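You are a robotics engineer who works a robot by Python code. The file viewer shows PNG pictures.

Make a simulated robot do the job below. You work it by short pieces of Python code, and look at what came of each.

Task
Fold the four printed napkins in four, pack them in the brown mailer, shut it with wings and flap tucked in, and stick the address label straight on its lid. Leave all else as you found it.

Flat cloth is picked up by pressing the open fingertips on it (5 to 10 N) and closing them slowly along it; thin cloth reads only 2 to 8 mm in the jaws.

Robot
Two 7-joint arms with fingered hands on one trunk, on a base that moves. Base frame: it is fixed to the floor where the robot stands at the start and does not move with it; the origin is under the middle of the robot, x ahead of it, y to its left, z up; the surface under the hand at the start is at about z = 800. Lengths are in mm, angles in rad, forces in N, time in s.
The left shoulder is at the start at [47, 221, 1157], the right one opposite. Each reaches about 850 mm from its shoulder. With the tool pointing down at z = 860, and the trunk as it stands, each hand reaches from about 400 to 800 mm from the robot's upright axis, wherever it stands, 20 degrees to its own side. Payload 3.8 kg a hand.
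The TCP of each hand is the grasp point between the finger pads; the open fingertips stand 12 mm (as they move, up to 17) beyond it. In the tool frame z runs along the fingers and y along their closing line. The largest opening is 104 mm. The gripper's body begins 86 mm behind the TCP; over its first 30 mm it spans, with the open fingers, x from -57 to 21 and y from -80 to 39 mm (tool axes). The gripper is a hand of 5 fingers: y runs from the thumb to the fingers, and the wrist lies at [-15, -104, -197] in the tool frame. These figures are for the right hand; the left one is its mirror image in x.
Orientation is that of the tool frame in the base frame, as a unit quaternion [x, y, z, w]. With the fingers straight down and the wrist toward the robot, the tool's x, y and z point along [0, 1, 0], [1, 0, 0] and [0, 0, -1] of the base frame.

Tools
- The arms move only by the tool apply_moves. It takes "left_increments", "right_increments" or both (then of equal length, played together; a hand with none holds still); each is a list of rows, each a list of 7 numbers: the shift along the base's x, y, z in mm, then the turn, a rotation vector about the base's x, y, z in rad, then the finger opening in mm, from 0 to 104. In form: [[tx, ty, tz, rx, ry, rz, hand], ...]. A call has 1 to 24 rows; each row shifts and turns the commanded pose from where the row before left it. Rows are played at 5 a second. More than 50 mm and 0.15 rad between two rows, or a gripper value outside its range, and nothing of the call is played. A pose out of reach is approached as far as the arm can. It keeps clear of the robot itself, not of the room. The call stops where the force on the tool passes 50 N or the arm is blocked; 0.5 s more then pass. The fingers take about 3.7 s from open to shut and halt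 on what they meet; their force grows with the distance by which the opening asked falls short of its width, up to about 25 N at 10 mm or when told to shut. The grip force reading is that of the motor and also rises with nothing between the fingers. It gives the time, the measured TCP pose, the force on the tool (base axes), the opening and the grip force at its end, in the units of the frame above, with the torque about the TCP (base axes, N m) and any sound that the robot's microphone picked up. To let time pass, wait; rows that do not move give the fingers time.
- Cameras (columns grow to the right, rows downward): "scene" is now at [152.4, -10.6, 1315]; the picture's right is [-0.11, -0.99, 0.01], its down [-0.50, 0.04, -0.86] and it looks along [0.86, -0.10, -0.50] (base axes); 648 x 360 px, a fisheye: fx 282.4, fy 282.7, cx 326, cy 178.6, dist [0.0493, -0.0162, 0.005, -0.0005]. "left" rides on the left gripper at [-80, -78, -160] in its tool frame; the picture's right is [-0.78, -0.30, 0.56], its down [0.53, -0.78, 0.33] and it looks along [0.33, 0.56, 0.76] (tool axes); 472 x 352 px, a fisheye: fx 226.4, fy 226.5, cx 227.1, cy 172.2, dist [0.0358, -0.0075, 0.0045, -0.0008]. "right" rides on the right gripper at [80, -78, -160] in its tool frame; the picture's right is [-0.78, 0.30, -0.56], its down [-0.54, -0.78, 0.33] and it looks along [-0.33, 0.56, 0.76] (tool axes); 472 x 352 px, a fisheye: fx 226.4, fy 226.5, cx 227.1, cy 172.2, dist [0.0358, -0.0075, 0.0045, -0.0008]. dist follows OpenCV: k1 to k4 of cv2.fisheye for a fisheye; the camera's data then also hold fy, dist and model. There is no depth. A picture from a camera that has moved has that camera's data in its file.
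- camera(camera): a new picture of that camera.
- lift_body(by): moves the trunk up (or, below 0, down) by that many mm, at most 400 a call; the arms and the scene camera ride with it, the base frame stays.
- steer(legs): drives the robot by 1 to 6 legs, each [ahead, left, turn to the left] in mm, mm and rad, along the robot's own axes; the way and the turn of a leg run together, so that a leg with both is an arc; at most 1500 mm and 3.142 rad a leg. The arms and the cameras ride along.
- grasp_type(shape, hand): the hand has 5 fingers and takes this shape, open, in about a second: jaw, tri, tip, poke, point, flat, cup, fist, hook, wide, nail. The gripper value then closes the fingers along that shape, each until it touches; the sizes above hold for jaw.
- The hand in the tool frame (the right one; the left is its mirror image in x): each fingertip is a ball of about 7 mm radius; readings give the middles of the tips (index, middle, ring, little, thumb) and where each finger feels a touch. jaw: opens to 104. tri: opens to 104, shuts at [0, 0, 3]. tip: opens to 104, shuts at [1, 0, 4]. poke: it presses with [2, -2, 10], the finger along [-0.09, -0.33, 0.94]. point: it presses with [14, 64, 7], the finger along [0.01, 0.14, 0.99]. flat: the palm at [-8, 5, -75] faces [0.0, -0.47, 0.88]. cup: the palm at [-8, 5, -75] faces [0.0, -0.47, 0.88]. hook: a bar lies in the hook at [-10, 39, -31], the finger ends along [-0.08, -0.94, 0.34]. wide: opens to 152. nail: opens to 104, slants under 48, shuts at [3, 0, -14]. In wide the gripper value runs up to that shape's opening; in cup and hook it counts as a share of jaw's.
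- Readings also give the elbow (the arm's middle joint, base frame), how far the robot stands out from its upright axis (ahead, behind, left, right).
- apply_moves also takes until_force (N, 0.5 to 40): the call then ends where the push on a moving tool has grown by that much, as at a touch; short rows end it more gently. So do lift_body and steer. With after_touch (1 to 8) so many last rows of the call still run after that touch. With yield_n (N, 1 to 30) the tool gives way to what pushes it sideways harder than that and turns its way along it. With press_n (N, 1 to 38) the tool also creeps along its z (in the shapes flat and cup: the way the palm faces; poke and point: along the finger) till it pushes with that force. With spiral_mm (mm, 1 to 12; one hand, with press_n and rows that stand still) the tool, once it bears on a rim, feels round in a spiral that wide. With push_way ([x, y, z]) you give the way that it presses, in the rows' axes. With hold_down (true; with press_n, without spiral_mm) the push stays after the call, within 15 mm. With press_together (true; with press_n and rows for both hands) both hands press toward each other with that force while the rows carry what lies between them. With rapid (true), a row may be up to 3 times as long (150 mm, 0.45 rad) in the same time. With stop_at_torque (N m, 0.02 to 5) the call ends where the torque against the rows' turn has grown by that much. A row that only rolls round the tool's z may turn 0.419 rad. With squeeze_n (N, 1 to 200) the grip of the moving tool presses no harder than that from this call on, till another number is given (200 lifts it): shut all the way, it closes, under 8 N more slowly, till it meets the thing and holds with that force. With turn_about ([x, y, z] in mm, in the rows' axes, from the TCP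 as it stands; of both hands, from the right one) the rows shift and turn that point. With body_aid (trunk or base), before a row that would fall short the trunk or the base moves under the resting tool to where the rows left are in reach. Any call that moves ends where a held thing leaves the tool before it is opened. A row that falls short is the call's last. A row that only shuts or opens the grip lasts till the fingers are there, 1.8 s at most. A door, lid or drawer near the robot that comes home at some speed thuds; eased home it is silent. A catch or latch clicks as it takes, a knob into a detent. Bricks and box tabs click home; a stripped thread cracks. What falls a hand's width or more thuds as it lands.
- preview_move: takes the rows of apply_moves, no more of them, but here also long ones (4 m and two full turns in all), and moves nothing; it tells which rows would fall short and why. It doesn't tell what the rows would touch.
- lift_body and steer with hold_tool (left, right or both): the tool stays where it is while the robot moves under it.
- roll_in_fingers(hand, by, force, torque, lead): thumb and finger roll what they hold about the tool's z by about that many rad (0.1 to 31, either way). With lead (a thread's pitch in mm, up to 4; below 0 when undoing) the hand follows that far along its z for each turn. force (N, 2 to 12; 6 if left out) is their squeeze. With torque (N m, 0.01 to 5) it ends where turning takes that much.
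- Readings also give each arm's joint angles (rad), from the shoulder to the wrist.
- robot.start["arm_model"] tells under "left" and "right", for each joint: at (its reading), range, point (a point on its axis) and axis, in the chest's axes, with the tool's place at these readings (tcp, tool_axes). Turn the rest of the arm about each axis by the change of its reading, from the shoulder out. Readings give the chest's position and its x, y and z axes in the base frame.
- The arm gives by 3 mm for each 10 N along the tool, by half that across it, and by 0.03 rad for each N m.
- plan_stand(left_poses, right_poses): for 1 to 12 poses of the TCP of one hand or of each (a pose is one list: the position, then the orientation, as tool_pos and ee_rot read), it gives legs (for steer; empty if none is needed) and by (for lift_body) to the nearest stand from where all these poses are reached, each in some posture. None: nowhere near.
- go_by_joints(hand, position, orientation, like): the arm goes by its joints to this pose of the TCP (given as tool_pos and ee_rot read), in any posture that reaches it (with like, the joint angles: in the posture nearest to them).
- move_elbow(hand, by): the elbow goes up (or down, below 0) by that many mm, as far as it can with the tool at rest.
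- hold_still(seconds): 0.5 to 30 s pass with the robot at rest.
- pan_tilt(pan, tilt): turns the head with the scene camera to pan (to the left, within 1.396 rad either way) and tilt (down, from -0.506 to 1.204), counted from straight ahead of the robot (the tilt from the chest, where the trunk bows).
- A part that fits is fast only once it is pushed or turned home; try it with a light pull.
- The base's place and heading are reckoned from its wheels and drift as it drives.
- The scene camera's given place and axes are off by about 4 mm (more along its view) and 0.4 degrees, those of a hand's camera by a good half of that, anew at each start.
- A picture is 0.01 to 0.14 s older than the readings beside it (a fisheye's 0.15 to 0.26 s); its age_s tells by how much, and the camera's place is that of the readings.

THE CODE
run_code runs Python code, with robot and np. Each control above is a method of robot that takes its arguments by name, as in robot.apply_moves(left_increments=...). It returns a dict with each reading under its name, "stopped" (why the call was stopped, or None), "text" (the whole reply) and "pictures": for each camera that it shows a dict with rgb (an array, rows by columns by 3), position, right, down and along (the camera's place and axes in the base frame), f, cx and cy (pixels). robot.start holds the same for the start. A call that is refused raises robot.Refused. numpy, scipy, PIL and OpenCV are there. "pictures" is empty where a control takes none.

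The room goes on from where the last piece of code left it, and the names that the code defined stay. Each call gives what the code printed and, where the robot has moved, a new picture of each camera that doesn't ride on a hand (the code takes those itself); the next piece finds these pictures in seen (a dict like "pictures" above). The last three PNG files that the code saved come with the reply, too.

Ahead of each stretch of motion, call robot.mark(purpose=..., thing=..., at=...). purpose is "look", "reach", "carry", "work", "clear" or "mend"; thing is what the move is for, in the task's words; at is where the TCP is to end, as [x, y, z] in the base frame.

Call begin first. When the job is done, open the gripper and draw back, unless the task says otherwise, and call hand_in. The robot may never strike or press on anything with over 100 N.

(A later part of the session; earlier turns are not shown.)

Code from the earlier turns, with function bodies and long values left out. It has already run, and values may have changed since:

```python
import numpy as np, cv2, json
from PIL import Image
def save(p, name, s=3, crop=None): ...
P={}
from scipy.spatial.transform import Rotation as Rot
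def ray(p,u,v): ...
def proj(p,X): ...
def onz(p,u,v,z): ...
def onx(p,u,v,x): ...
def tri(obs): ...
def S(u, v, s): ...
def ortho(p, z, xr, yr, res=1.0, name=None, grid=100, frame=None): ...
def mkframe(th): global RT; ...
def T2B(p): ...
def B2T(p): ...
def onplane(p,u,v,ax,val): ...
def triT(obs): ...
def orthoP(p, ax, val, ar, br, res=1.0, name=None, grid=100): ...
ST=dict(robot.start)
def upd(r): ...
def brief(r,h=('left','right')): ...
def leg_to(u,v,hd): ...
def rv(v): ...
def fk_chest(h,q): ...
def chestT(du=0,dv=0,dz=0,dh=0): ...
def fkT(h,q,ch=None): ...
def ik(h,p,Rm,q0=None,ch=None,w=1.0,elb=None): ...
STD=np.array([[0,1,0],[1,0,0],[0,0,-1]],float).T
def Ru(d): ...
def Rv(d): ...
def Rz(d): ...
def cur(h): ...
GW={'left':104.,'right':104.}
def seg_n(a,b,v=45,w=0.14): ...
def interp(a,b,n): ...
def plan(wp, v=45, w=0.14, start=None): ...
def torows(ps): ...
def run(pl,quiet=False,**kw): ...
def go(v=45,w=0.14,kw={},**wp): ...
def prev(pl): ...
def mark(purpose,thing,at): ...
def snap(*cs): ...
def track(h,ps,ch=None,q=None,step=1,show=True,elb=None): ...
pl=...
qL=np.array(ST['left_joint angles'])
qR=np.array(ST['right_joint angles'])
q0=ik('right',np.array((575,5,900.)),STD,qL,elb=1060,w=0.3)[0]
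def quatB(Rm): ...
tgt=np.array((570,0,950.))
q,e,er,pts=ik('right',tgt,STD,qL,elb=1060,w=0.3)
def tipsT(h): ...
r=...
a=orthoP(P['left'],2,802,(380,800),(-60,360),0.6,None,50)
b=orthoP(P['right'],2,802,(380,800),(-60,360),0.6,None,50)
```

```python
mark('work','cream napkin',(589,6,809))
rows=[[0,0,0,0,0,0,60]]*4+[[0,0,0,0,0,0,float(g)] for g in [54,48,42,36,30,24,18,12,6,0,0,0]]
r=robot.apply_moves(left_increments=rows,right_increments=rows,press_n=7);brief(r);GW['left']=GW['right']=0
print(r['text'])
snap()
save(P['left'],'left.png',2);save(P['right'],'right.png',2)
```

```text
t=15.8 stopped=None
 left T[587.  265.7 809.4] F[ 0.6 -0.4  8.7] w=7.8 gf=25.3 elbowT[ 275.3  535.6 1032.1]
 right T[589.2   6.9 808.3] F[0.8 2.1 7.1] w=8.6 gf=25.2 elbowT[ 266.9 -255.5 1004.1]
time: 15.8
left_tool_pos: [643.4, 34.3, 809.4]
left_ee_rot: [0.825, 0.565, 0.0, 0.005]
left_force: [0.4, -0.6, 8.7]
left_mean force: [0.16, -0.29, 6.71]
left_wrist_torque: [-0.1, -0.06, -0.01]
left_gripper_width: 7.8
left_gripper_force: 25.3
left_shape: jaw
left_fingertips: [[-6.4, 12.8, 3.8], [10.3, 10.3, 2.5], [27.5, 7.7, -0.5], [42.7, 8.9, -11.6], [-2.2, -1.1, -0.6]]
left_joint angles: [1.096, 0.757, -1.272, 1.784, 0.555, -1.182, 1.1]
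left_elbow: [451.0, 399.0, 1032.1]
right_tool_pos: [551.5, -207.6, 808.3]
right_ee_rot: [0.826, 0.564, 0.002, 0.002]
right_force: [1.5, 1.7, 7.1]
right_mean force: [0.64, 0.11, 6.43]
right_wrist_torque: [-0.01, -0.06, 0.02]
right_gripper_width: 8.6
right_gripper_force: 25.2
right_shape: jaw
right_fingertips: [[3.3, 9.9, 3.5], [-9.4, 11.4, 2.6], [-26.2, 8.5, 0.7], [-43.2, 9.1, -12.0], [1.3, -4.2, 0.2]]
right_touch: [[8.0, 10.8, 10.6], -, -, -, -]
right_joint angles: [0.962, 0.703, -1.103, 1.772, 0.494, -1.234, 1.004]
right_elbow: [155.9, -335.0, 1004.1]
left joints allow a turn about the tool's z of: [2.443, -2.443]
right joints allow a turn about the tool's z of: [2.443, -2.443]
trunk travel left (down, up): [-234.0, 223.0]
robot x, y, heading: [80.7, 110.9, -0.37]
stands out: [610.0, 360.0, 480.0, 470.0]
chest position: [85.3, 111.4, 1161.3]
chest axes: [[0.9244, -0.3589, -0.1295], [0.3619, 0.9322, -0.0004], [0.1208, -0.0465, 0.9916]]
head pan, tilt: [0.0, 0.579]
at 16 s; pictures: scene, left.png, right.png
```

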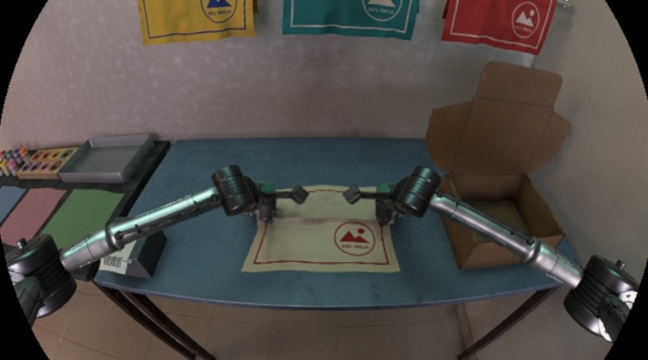

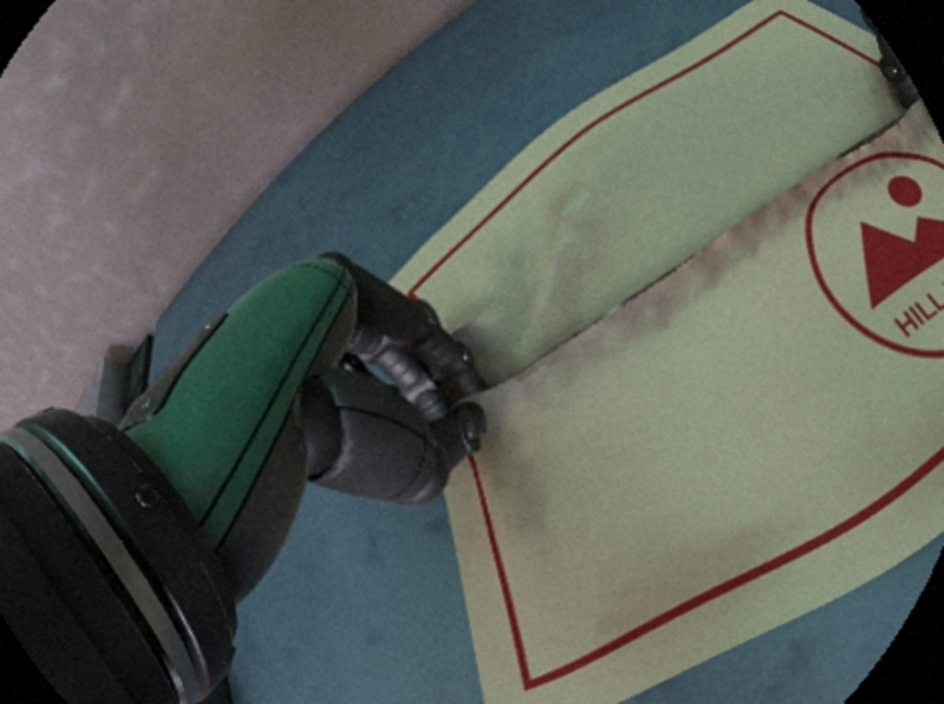

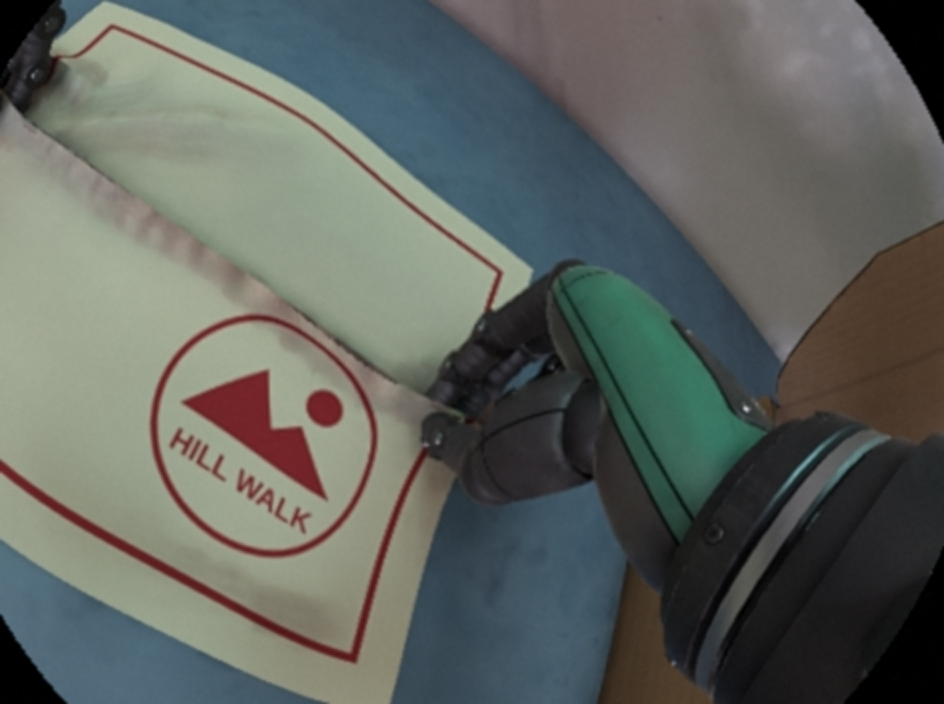

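```python
a=orthoP(P['left'],2,800,(380,800),(-60,360),0.7,None,50)
b=orthoP(P['right'],2,800,(380,800),(-60,360),0.7,None,50)
c=orthoP(P['scene'],2,800,(380,800),(-60,360),0.7,None,50)
Image.fromarray(np.hstack([a,c,b])).save('o1.png')
mark('work','cream napkin',(560,6,975))
r=go(v=30,left=[((587,265.7,830),STD,0,2),((560,265.7,975),STD,0)],right=[((589,6,830),STD,0,2),((560,6,975),STD,0)])
snap()
save(P['scene'],'scene.png',5,(200,80,460,320))
Image.fromarray(cv2.resize(np.hstack([P['left']['rgb'],P['right']['rgb']]),None,fx=2,fy=2,interpolation=cv2.INTER_CUBIC)).save('lr.png')
```

```text
t=18.0 stopped=None
 left T[558.5 265.  970.2] F[-0.  -2.7  0.1] w=3.4 gf=25.3 elbowT[ 287.5  551.1 1086. ]
 right T[559.6   5.1 972.1] F[0.1 3.3 0. ] w=5.2 gf=25.1 elbowT[ 287.8 -269.9 1056.9]
at 18 s; pictures: scene, o1.png, scene.png, lr.png
```

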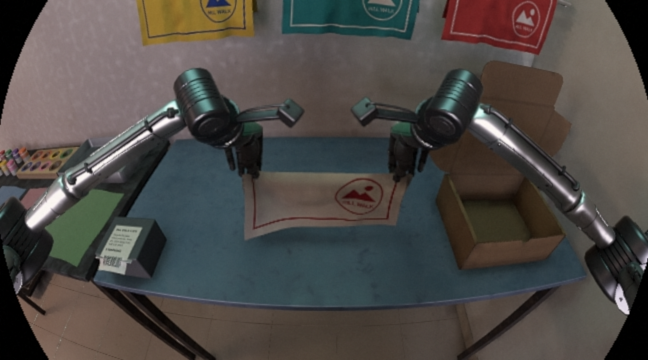

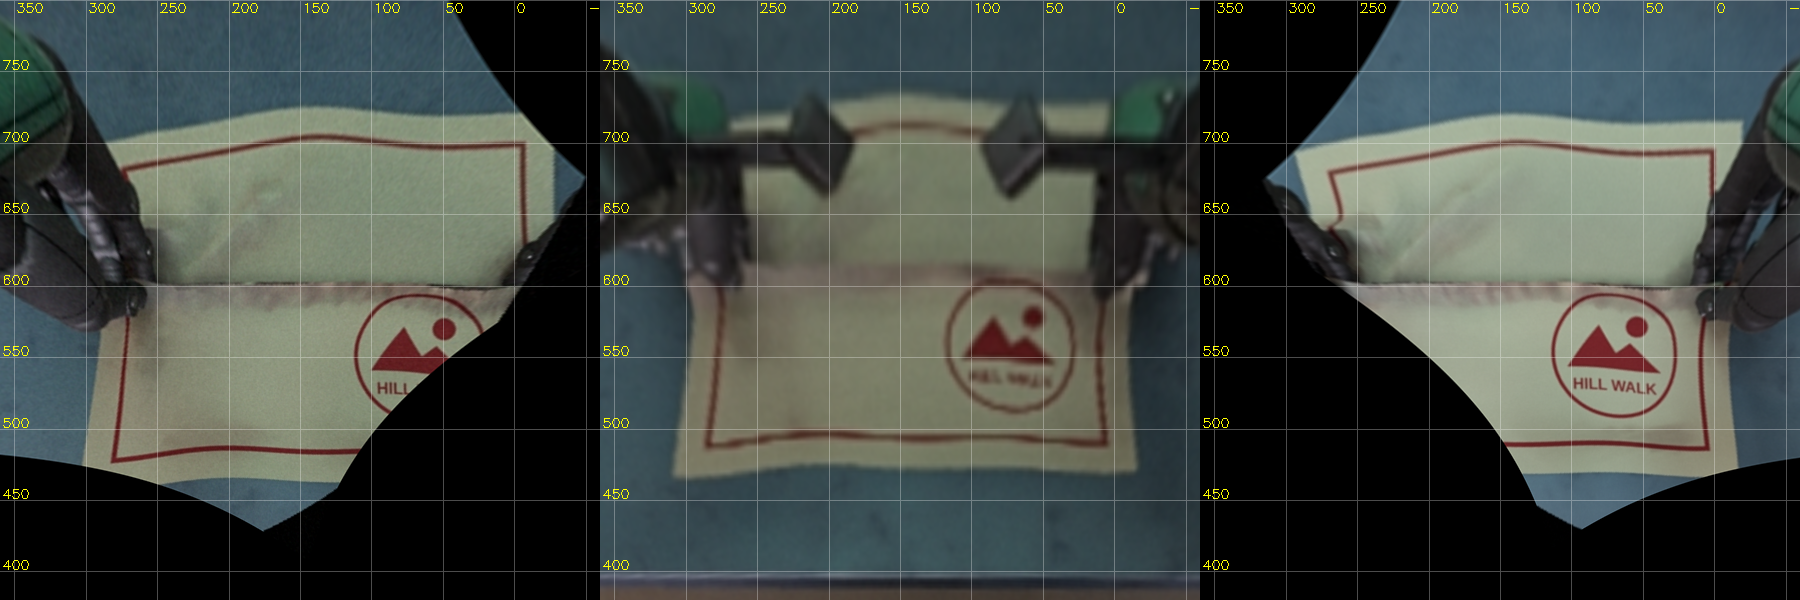

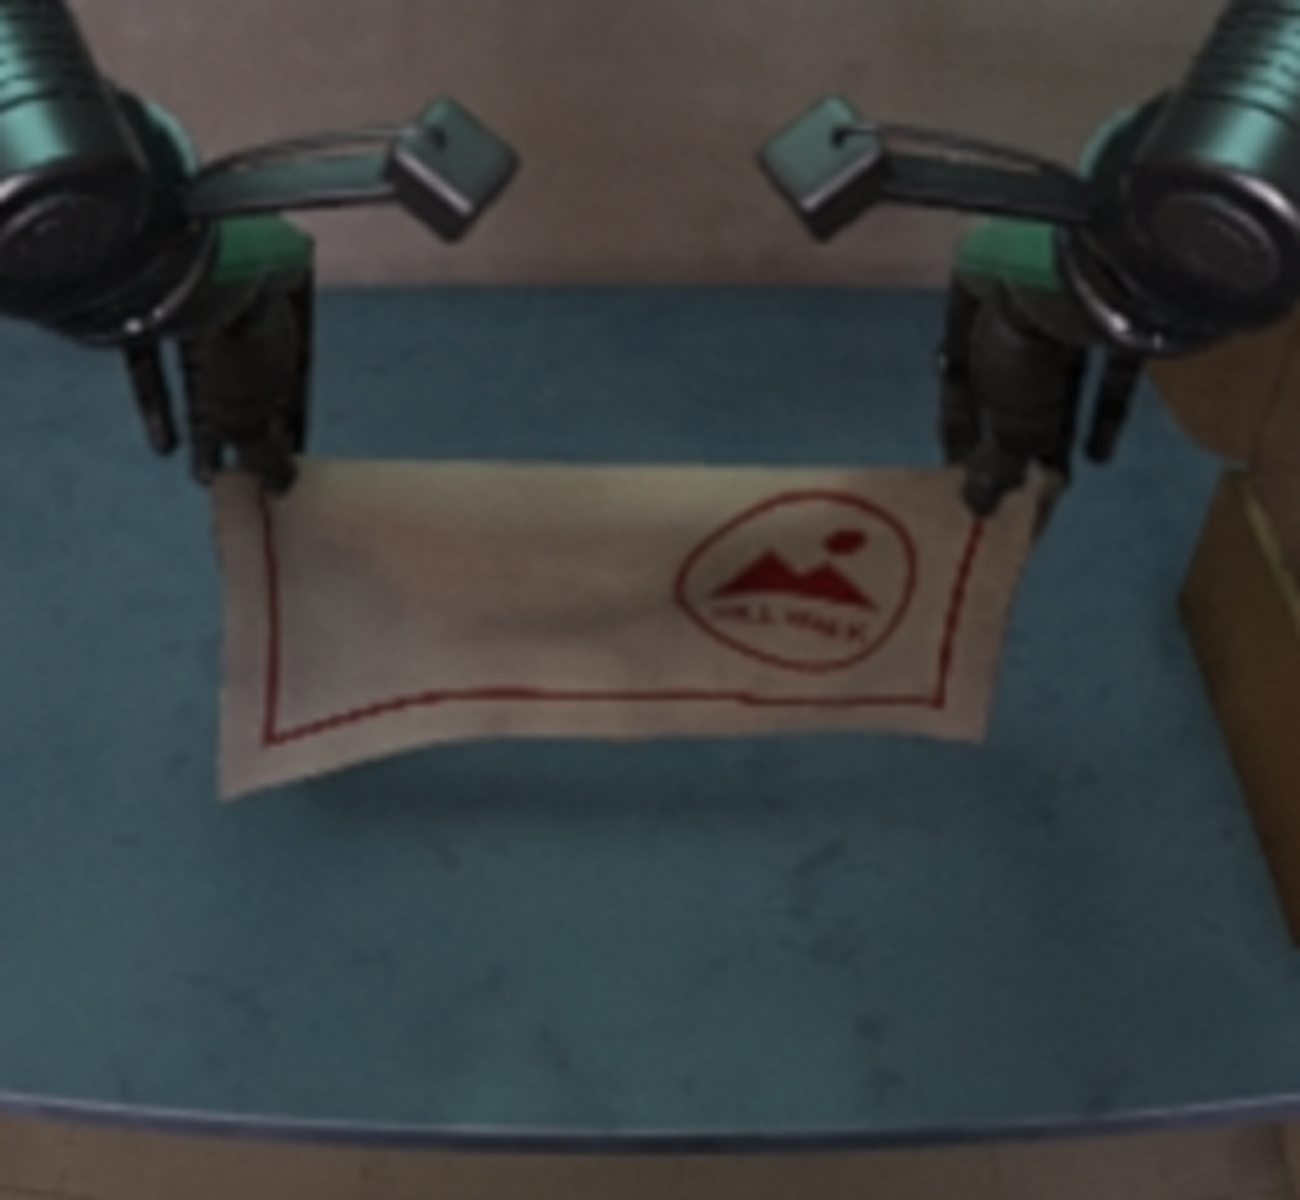

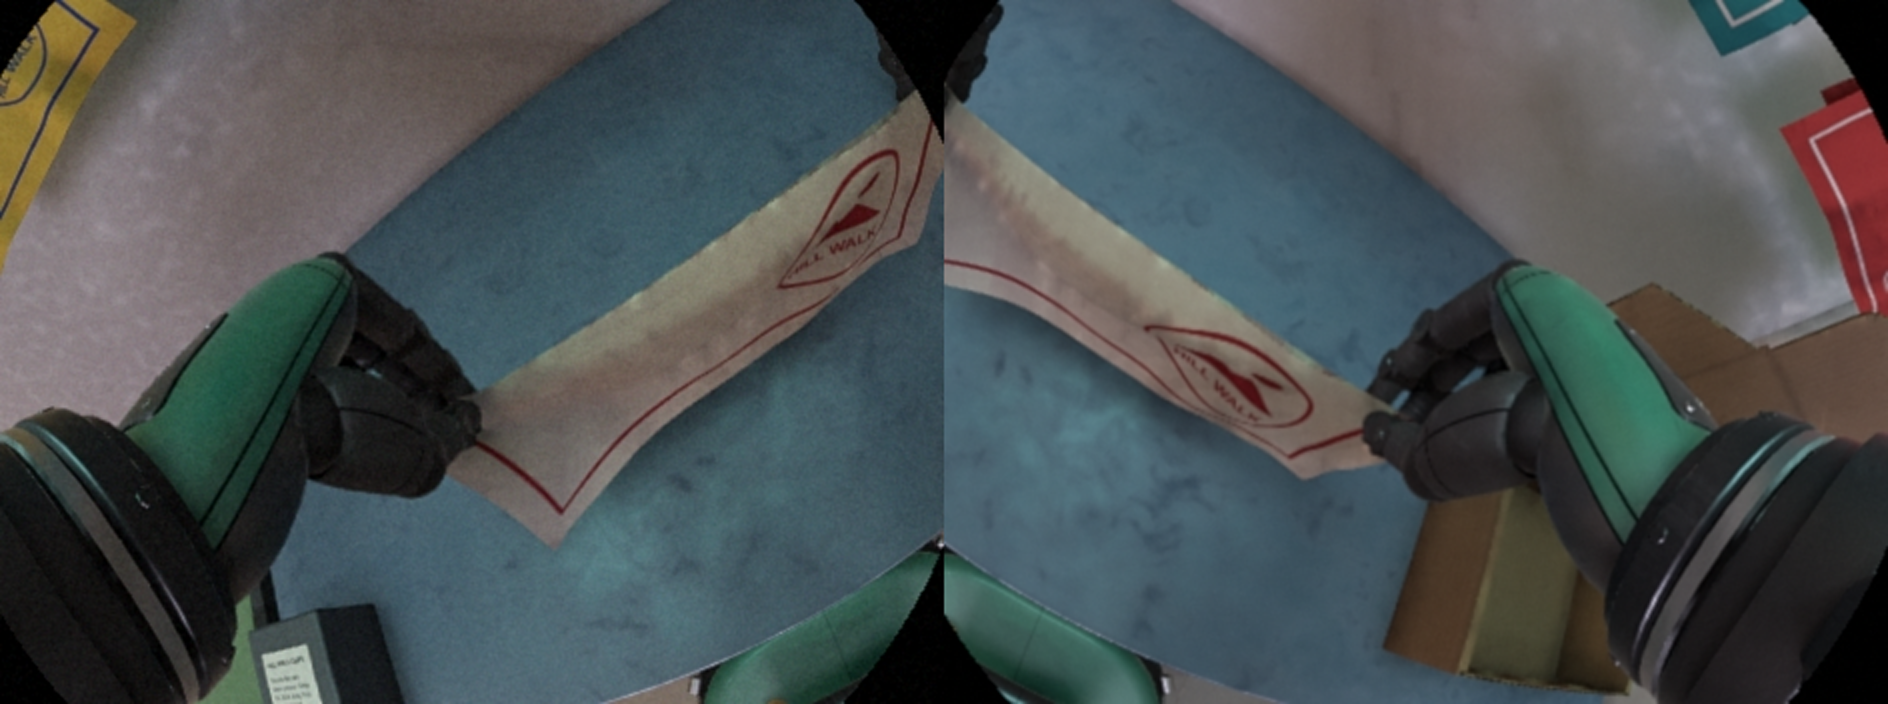

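```python
def both(path,vl,vr,Rl=None,Rr=None):
    # path: (u,z,tilt_deg,grip,n)
    return {'left':[((u,vl,z),Rv(t)@(STD if Rl is None else Rl),g,n) for u,z,t,g,n in path],'right':[((u,vr,z),Rv(t)@(STD if Rr is None else Rr),g,n) for u,z,t,g,n in path]}
print((Rv(20)@STD)[:,2])
path=[(500,960,0,0,2),(475,945,0,0,2),(480,932,0,0,2),(530,890,5,0,3),(585,845,12,0,3),(625,824,20,0,2),(645,820,20,0,2)]
pl=plan(both(path,262,4),v=30);prev(pl)
mark('work','cream napkin',(645,4,820))
r=run(pl)
def lr(name='lr.png'):
    Image.fromarray(cv2.resize(np.hstack([P['left']['rgb'],P['right']['rgb']]),None,fx=2,fy=2,interpolation=cv2.INTER_CUBIC)).save(name)
snap();save(P['scene'],'scene.png',5,(200,120,460,320));lr()
```

```text
[-0.3  0.  -0.9]
17 rows: every row is in reach
left fingertips at the last pose, as now bent (base frame): [[708.0, 5.0, 810.0], [708.0, 19.0, 815.0], [711.0, 34.0, 818.0], [722.0, 46.0, 829.0], [699.0, 8.0, 820.0]]
right fingertips at the last pose, as now bent (base frame): [[613.0, -229.0, 812.0], [606.0, -245.0, 813.0], [597.0, -258.0, 817.0], [597.0, -275.0, 828.0], [599.0, -228.0, 819.0]]
t=23.9 stopped=None
 left T[645.9 262.7 819.3] F[-0.8 -1.   0.3] w=3.4 gf=25.8 elbowT[ 336.4  453.3 1053. ]
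 right T[645.7   3.5 819.6] F[ 0.4  1.4 -0.1] w=5.2 gf=24.8 elbowT[ 330.6 -179.  1033.1]
at 24 s; pictures: scene, scene.png, lr.png
```

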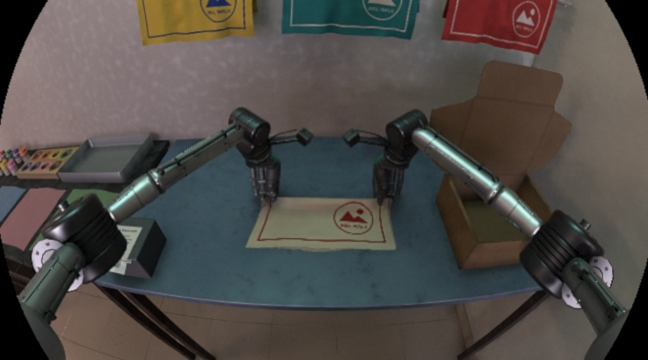

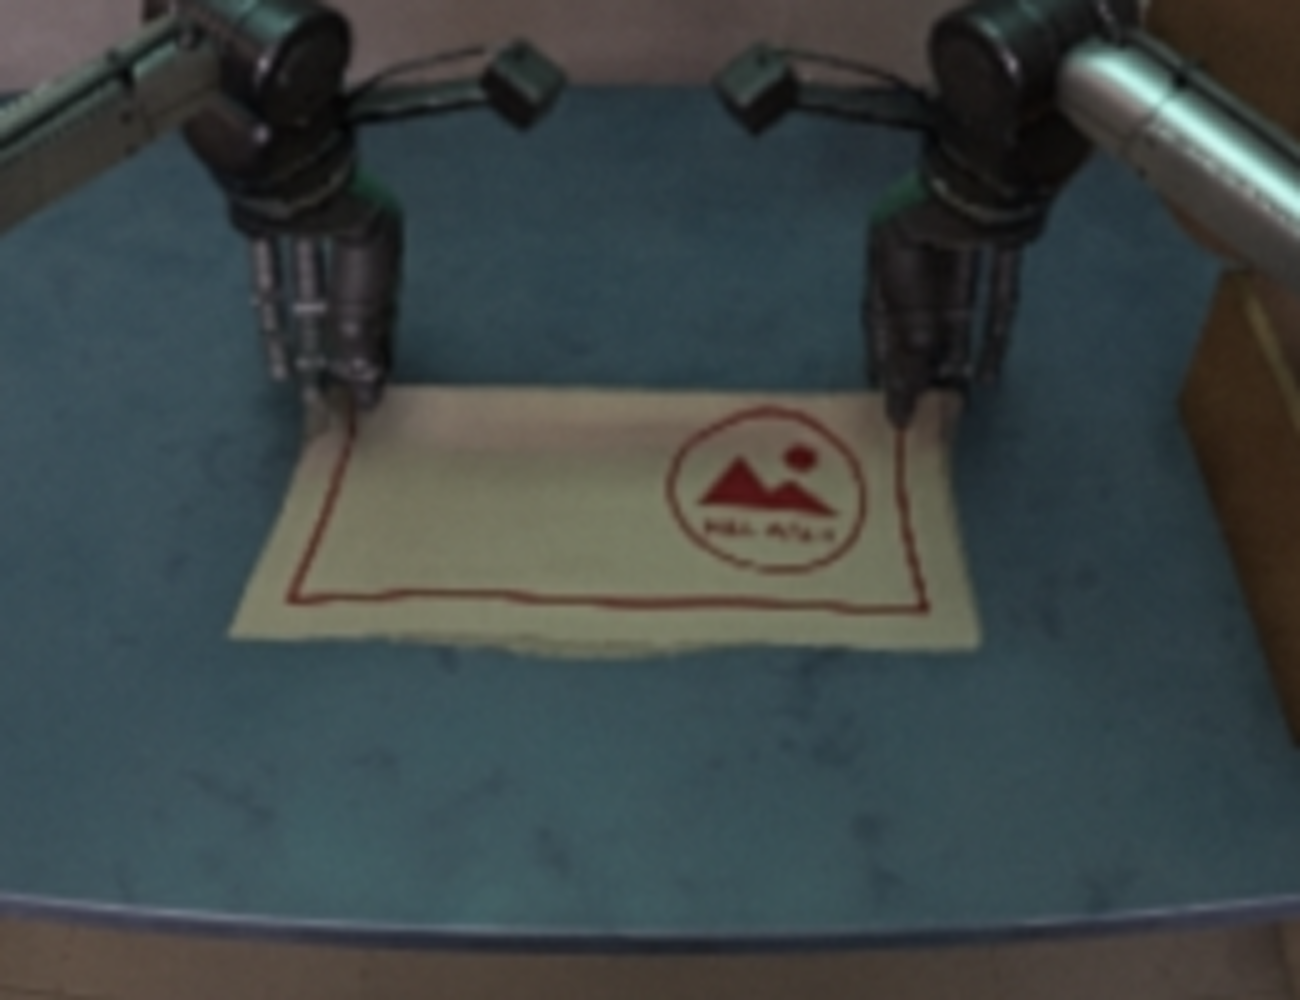

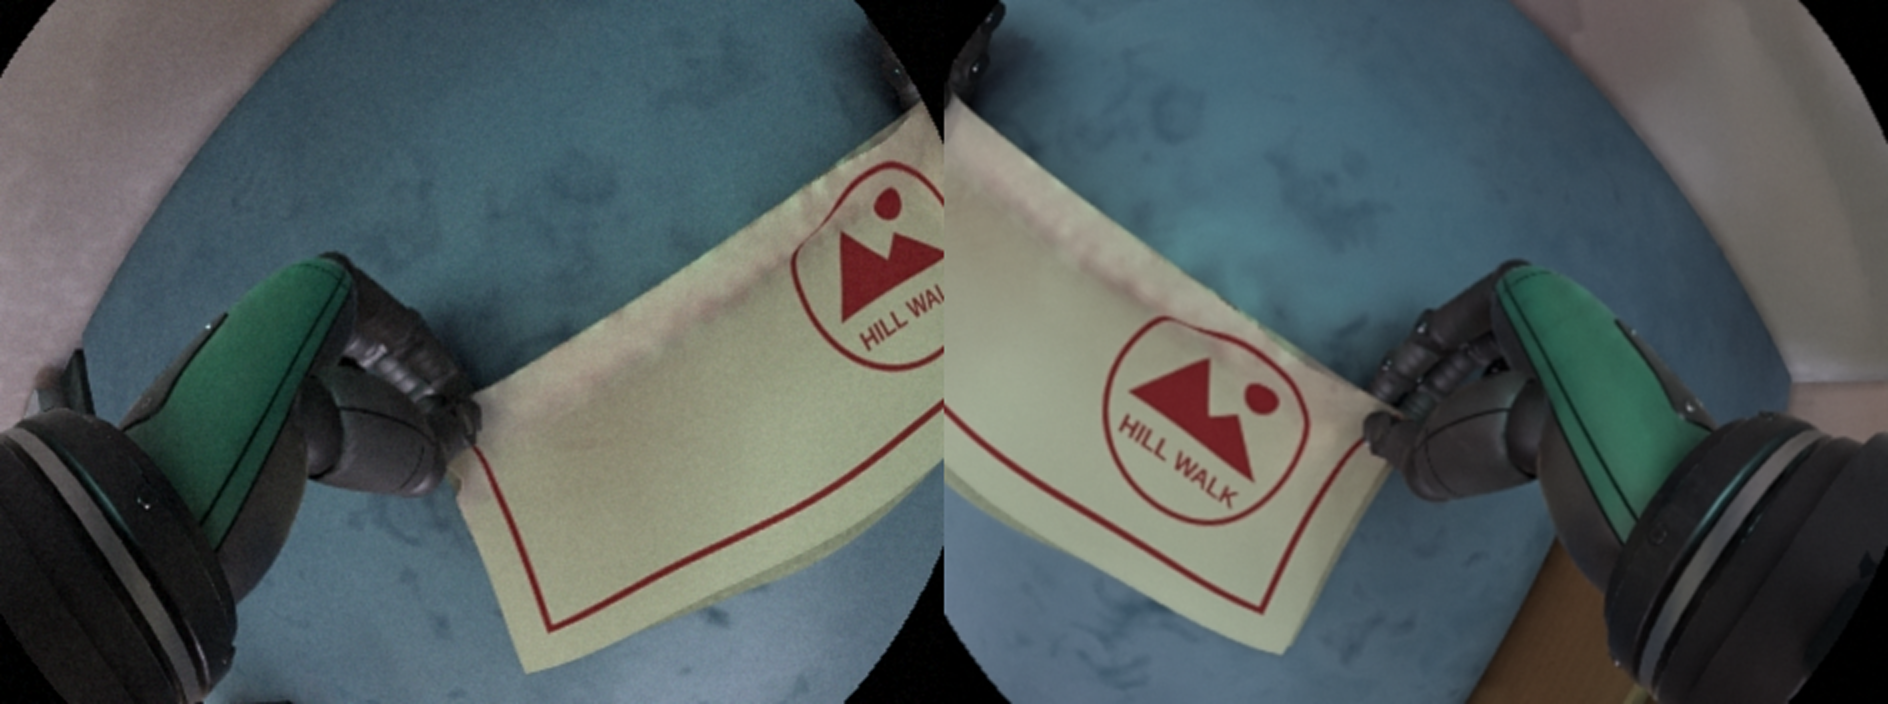

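```python
mark('clear','cream napkin',(600,100,900))
pl=plan({'left':[((648,263,822),None,16,3),((652,263,828),None,32,3),((655,266,870),None,45,2),((600,330,940),STD,50)],
         'right':[((648,4,822),None,16,3),((652,4,828),None,32,3),((655,4,870),None,45,2),((600,60,900),Rz(50)@STD,60)]})
r=run(pl)
snap();save(P['scene'],'scene.png',5,(200,120,460,320));lr()
a=orthoP(P['left'],2,801,(420,720),(-60,360),0.7,None,50)
b=orthoP(P['right'],2,801,(420,720),(-60,360),0.7,None,50)
c=orthoP(P['scene'],2,801,(420,720),(-60,360),0.7,None,50)
Image.fromarray(np.hstack([a,c,b])).save('o1.png')
```

```text
t=28.1 stopped=None
 left T[600.  330.3 939.6] F[-0.2 -0.5 -0.2] w=48.9 gf=0.0 elbowT[ 264.   572.8 1085.2]
 right T[599.5  60.3 899.9] F[ 0.2 -0.   0.1] w=59.3 gf=0.1 elbowT[ 297.2 -239.6 1029.9]
at 28 s; pictures: scene, scene.png, lr.png, o1.png
```

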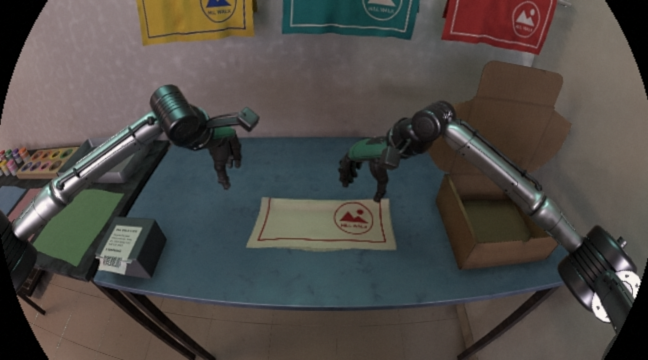

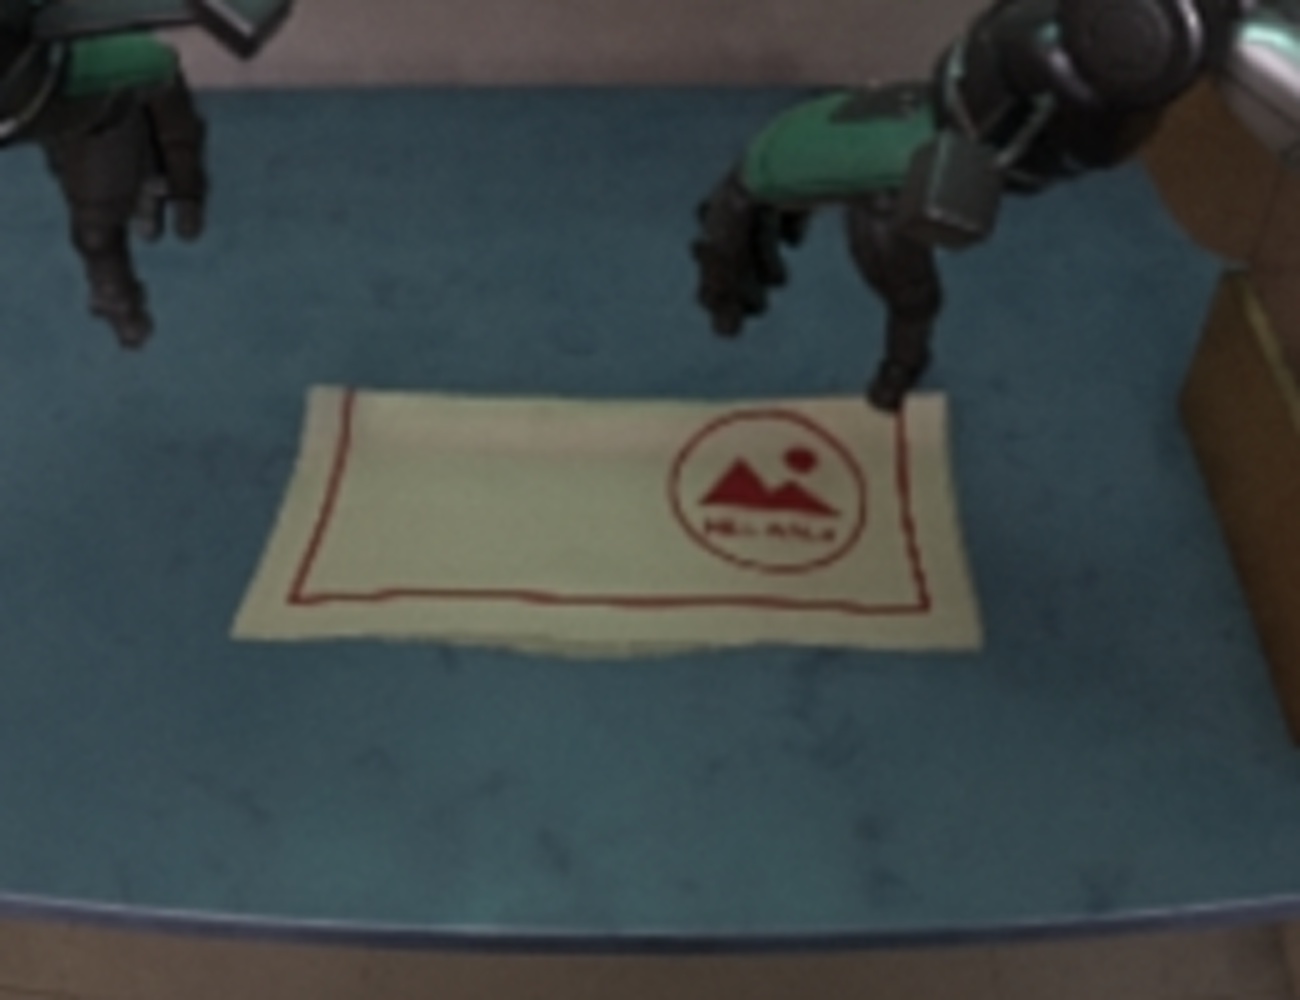

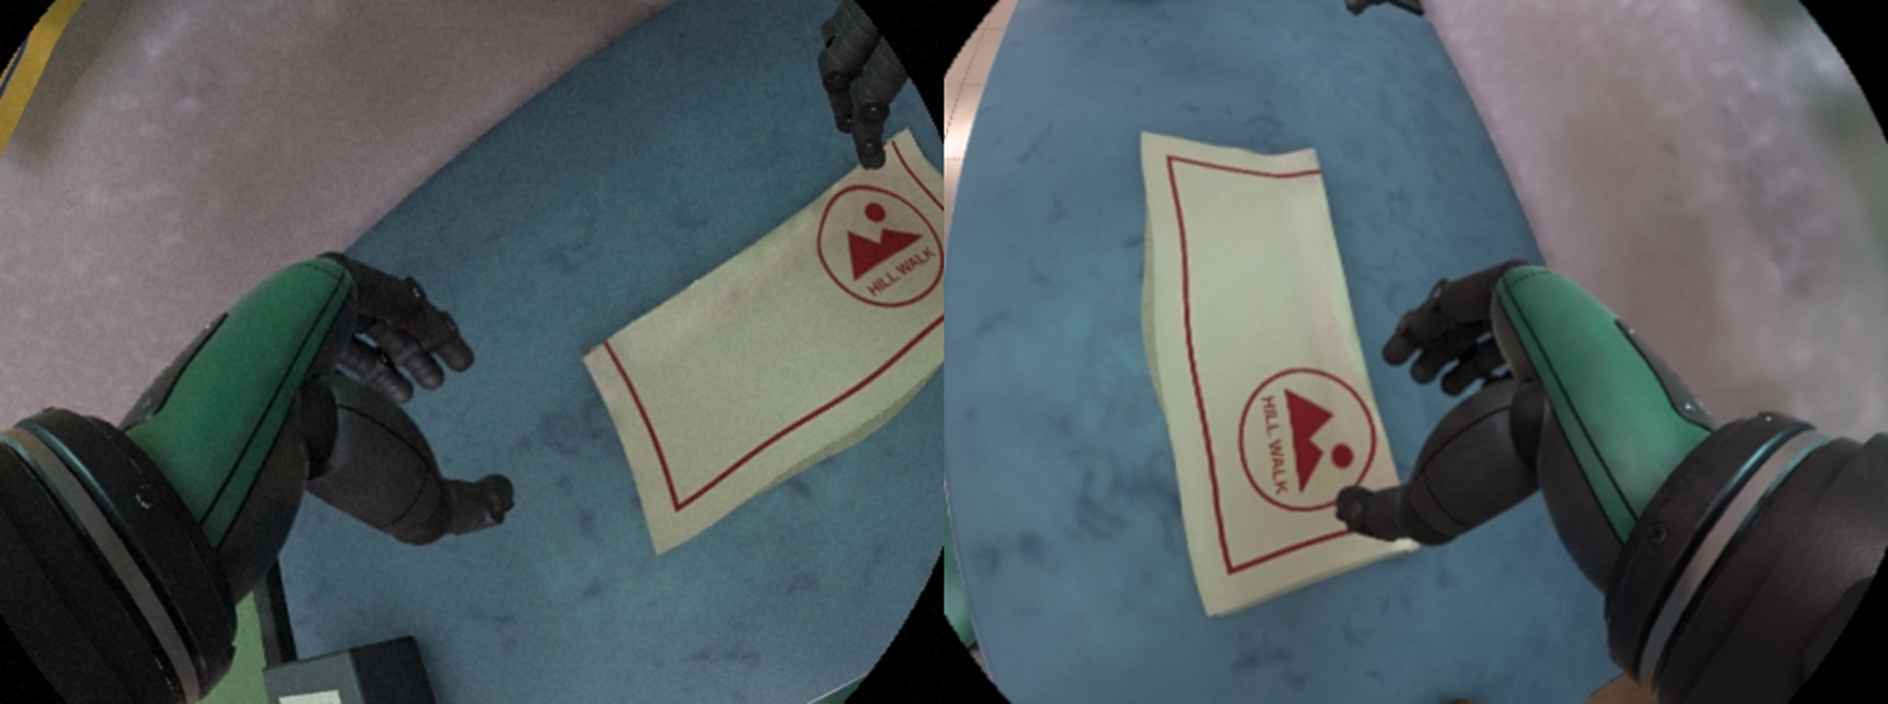

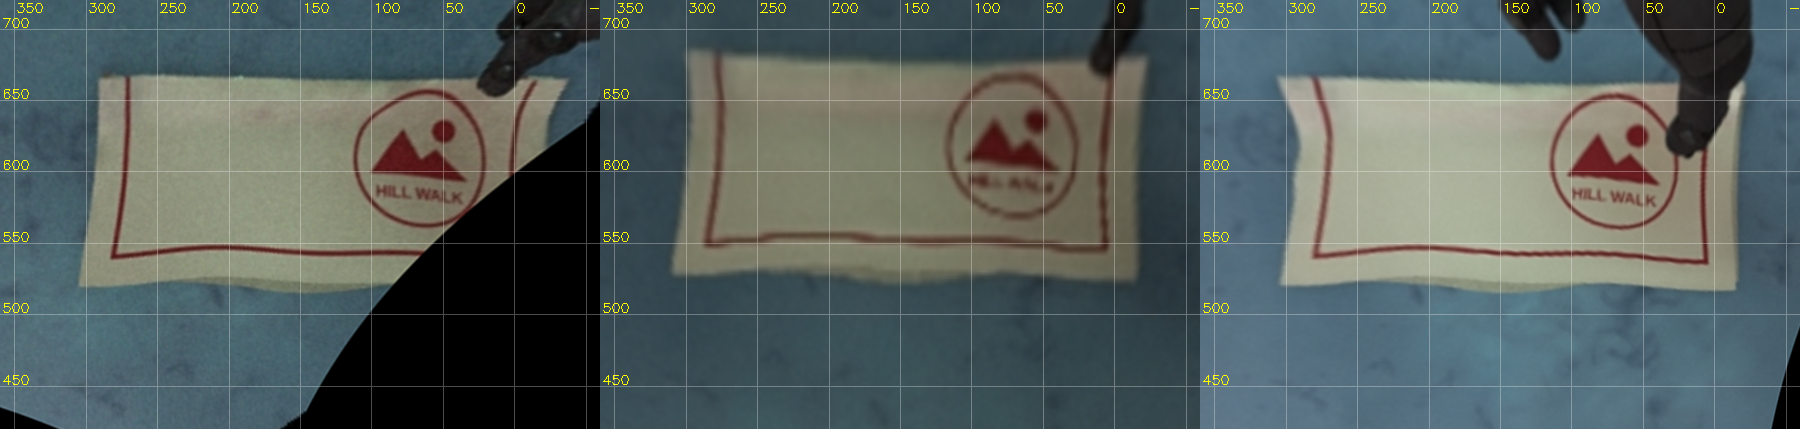

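```python
sc,L,R=P['scene'],P['left'],P['right']
def SC(u,v,s,x0,y0): a=S(u,v,s);return a[0]+x0,a[1]+y0
print('fold L',triT([(L,*S(583,358,2)),(R,*S(372,149,2))]))
print('fold L line',triT([(L,*S(606,343,2)),(R,*S(376,172,2))]))
print('corner L',triT([(L,*S(657,555,2)),(R,*S(198,131,2))]))
print('fold R',triT([(L,*S(906,128,2)),(R,*S(474,549,2))]))
save(R,'c1.png',6,(80,50,260,320));save(L,'c2.png',6,(270,50,472,290))
pl=plan({'right':[((590,142,830),Rz(90)@STD,60),((590,142,810),None,60),((575,142,1000),None,0),((560,-50,1070),None,0),((558,-340,1060),None,0),((558,-345,950),None,0),((558,-215,830),Ru(-20)@Rz(90)@STD,0)]})
track('right',pl['right'],step=3);prev(pl);print(pl['right'][-1][1][:,2])
```

```text
fold L (array([656.4, 288.2, 817.9]), array([0.3, 0.3]))
fold L line (array([659.5, 269.8, 811.1]), array([0.5, 0.5]))
corner L (array([520.6, 305. , 800.2]), array([1., 1.]))
fold R (array([654.3, -18.6, 816.5]), array([2.7, 2.7]))
0 [599.5  60.3 899.9] q [1.11, 0.63, -0.94, 1.62, 1.16, -1.17, -0.09] e 0.0 0.00 elb [ 297.5 -238.9 1029.9] wr [ 543.2  -30.1 1096.6]
3 [593.8 109.3 858. ] q [1.12, 0.45, -0.98, 1.37, 1.35, -1.19, -0.62] e 0.0 0.00 elb [ 317.4 -191.7 1018.3] wr [ 579.3    4.5 1055.1]
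6 [590. 142. 810.] q [1.12, 0.28, -1.01, 1.1, 1.44, -1.23, -1.0] e 0.0 0.00 elb [ 329.6 -142.7 1011.4] wr [ 605.1   37.6 1007.3]
9 [581. 142. 924.] q [1.25, 0.34, -0.96, 1.29, 1.49, -1.39, -0.81] e 0.0 0.00 elb [ 343.3 -160.3 1048.1] wr [ 596.1   37.6 1121.3]
12 [ 572.   103.6 1014. ] q [1.36, 0.42, -0.88, 1.38, 1.58, -1.55, -0.73] e 0.0 0.00 elb [ 346.9 -185.1 1081.9] wr [ 587.1   -0.8 1211.3]
15 [ 563.   -11.6 1056. ] q [1.37, 0.65, -0.76, 1.43, 1.71, -1.7, -0.83] e 0.0 0.00 elb [ 319.6 -246.1 1096.2] wr [ 578.1 -116.  1253.3]
18 [ 559.4 -132.9 1067.1] q [1.37, 0.82, -0.68, 1.31, 1.78, -1.84, -1.04] e 0.0 0.00 elb [ 289.  -287.8 1108.4] wr [ 574.5 -237.3 1264.4]
21 [ 558.6 -257.1 1062.9] q [1.48, 0.91, -0.74, 0.99, 1.77, -1.98, -1.37] e 0.0 0.00 elb [ 274.9 -305.5 1133.5] wr [ 573.6 -361.5 1260.2]
24 [ 558.  -341.7 1023.3] q [1.8, 0.91, -1.48, 0.54, 2.09, -1.91, -1.79] e 0.0 0.00 elb [ 281.2 -299.7 1178.3] wr [ 573.1 -446.1 1220.6]
27 [ 558.  -312.5  920. ] q [1.6, 1.04, -1.5, 0.9, 2.09, -1.61, -1.71] e 0.0 0.00 elb [ 253.  -323.7 1140.6] wr [ 573.1 -399.3 1125.6]
30 [ 558. -215.  830.] q [1.53, 1.0, -1.62, 1.31, 1.83, -1.27, -1.33] e 0.0 0.00 elb [ 259.7 -316.8 1122.7] wr [ 573.1 -245.6 1051.1]
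30 rows: every row is in reach
right fingertips at the last pose, as now bent (base frame): [[449.0, -370.0, 813.0], [464.0, -376.0, 813.0], [481.0, -380.0, 816.0], [497.0, -381.0, 828.0], [429.0, -438.0, 840.0]]
[-0.  -0.3 -0.9]
at 28 s; pictures: scene, c1.png, c2.png
```

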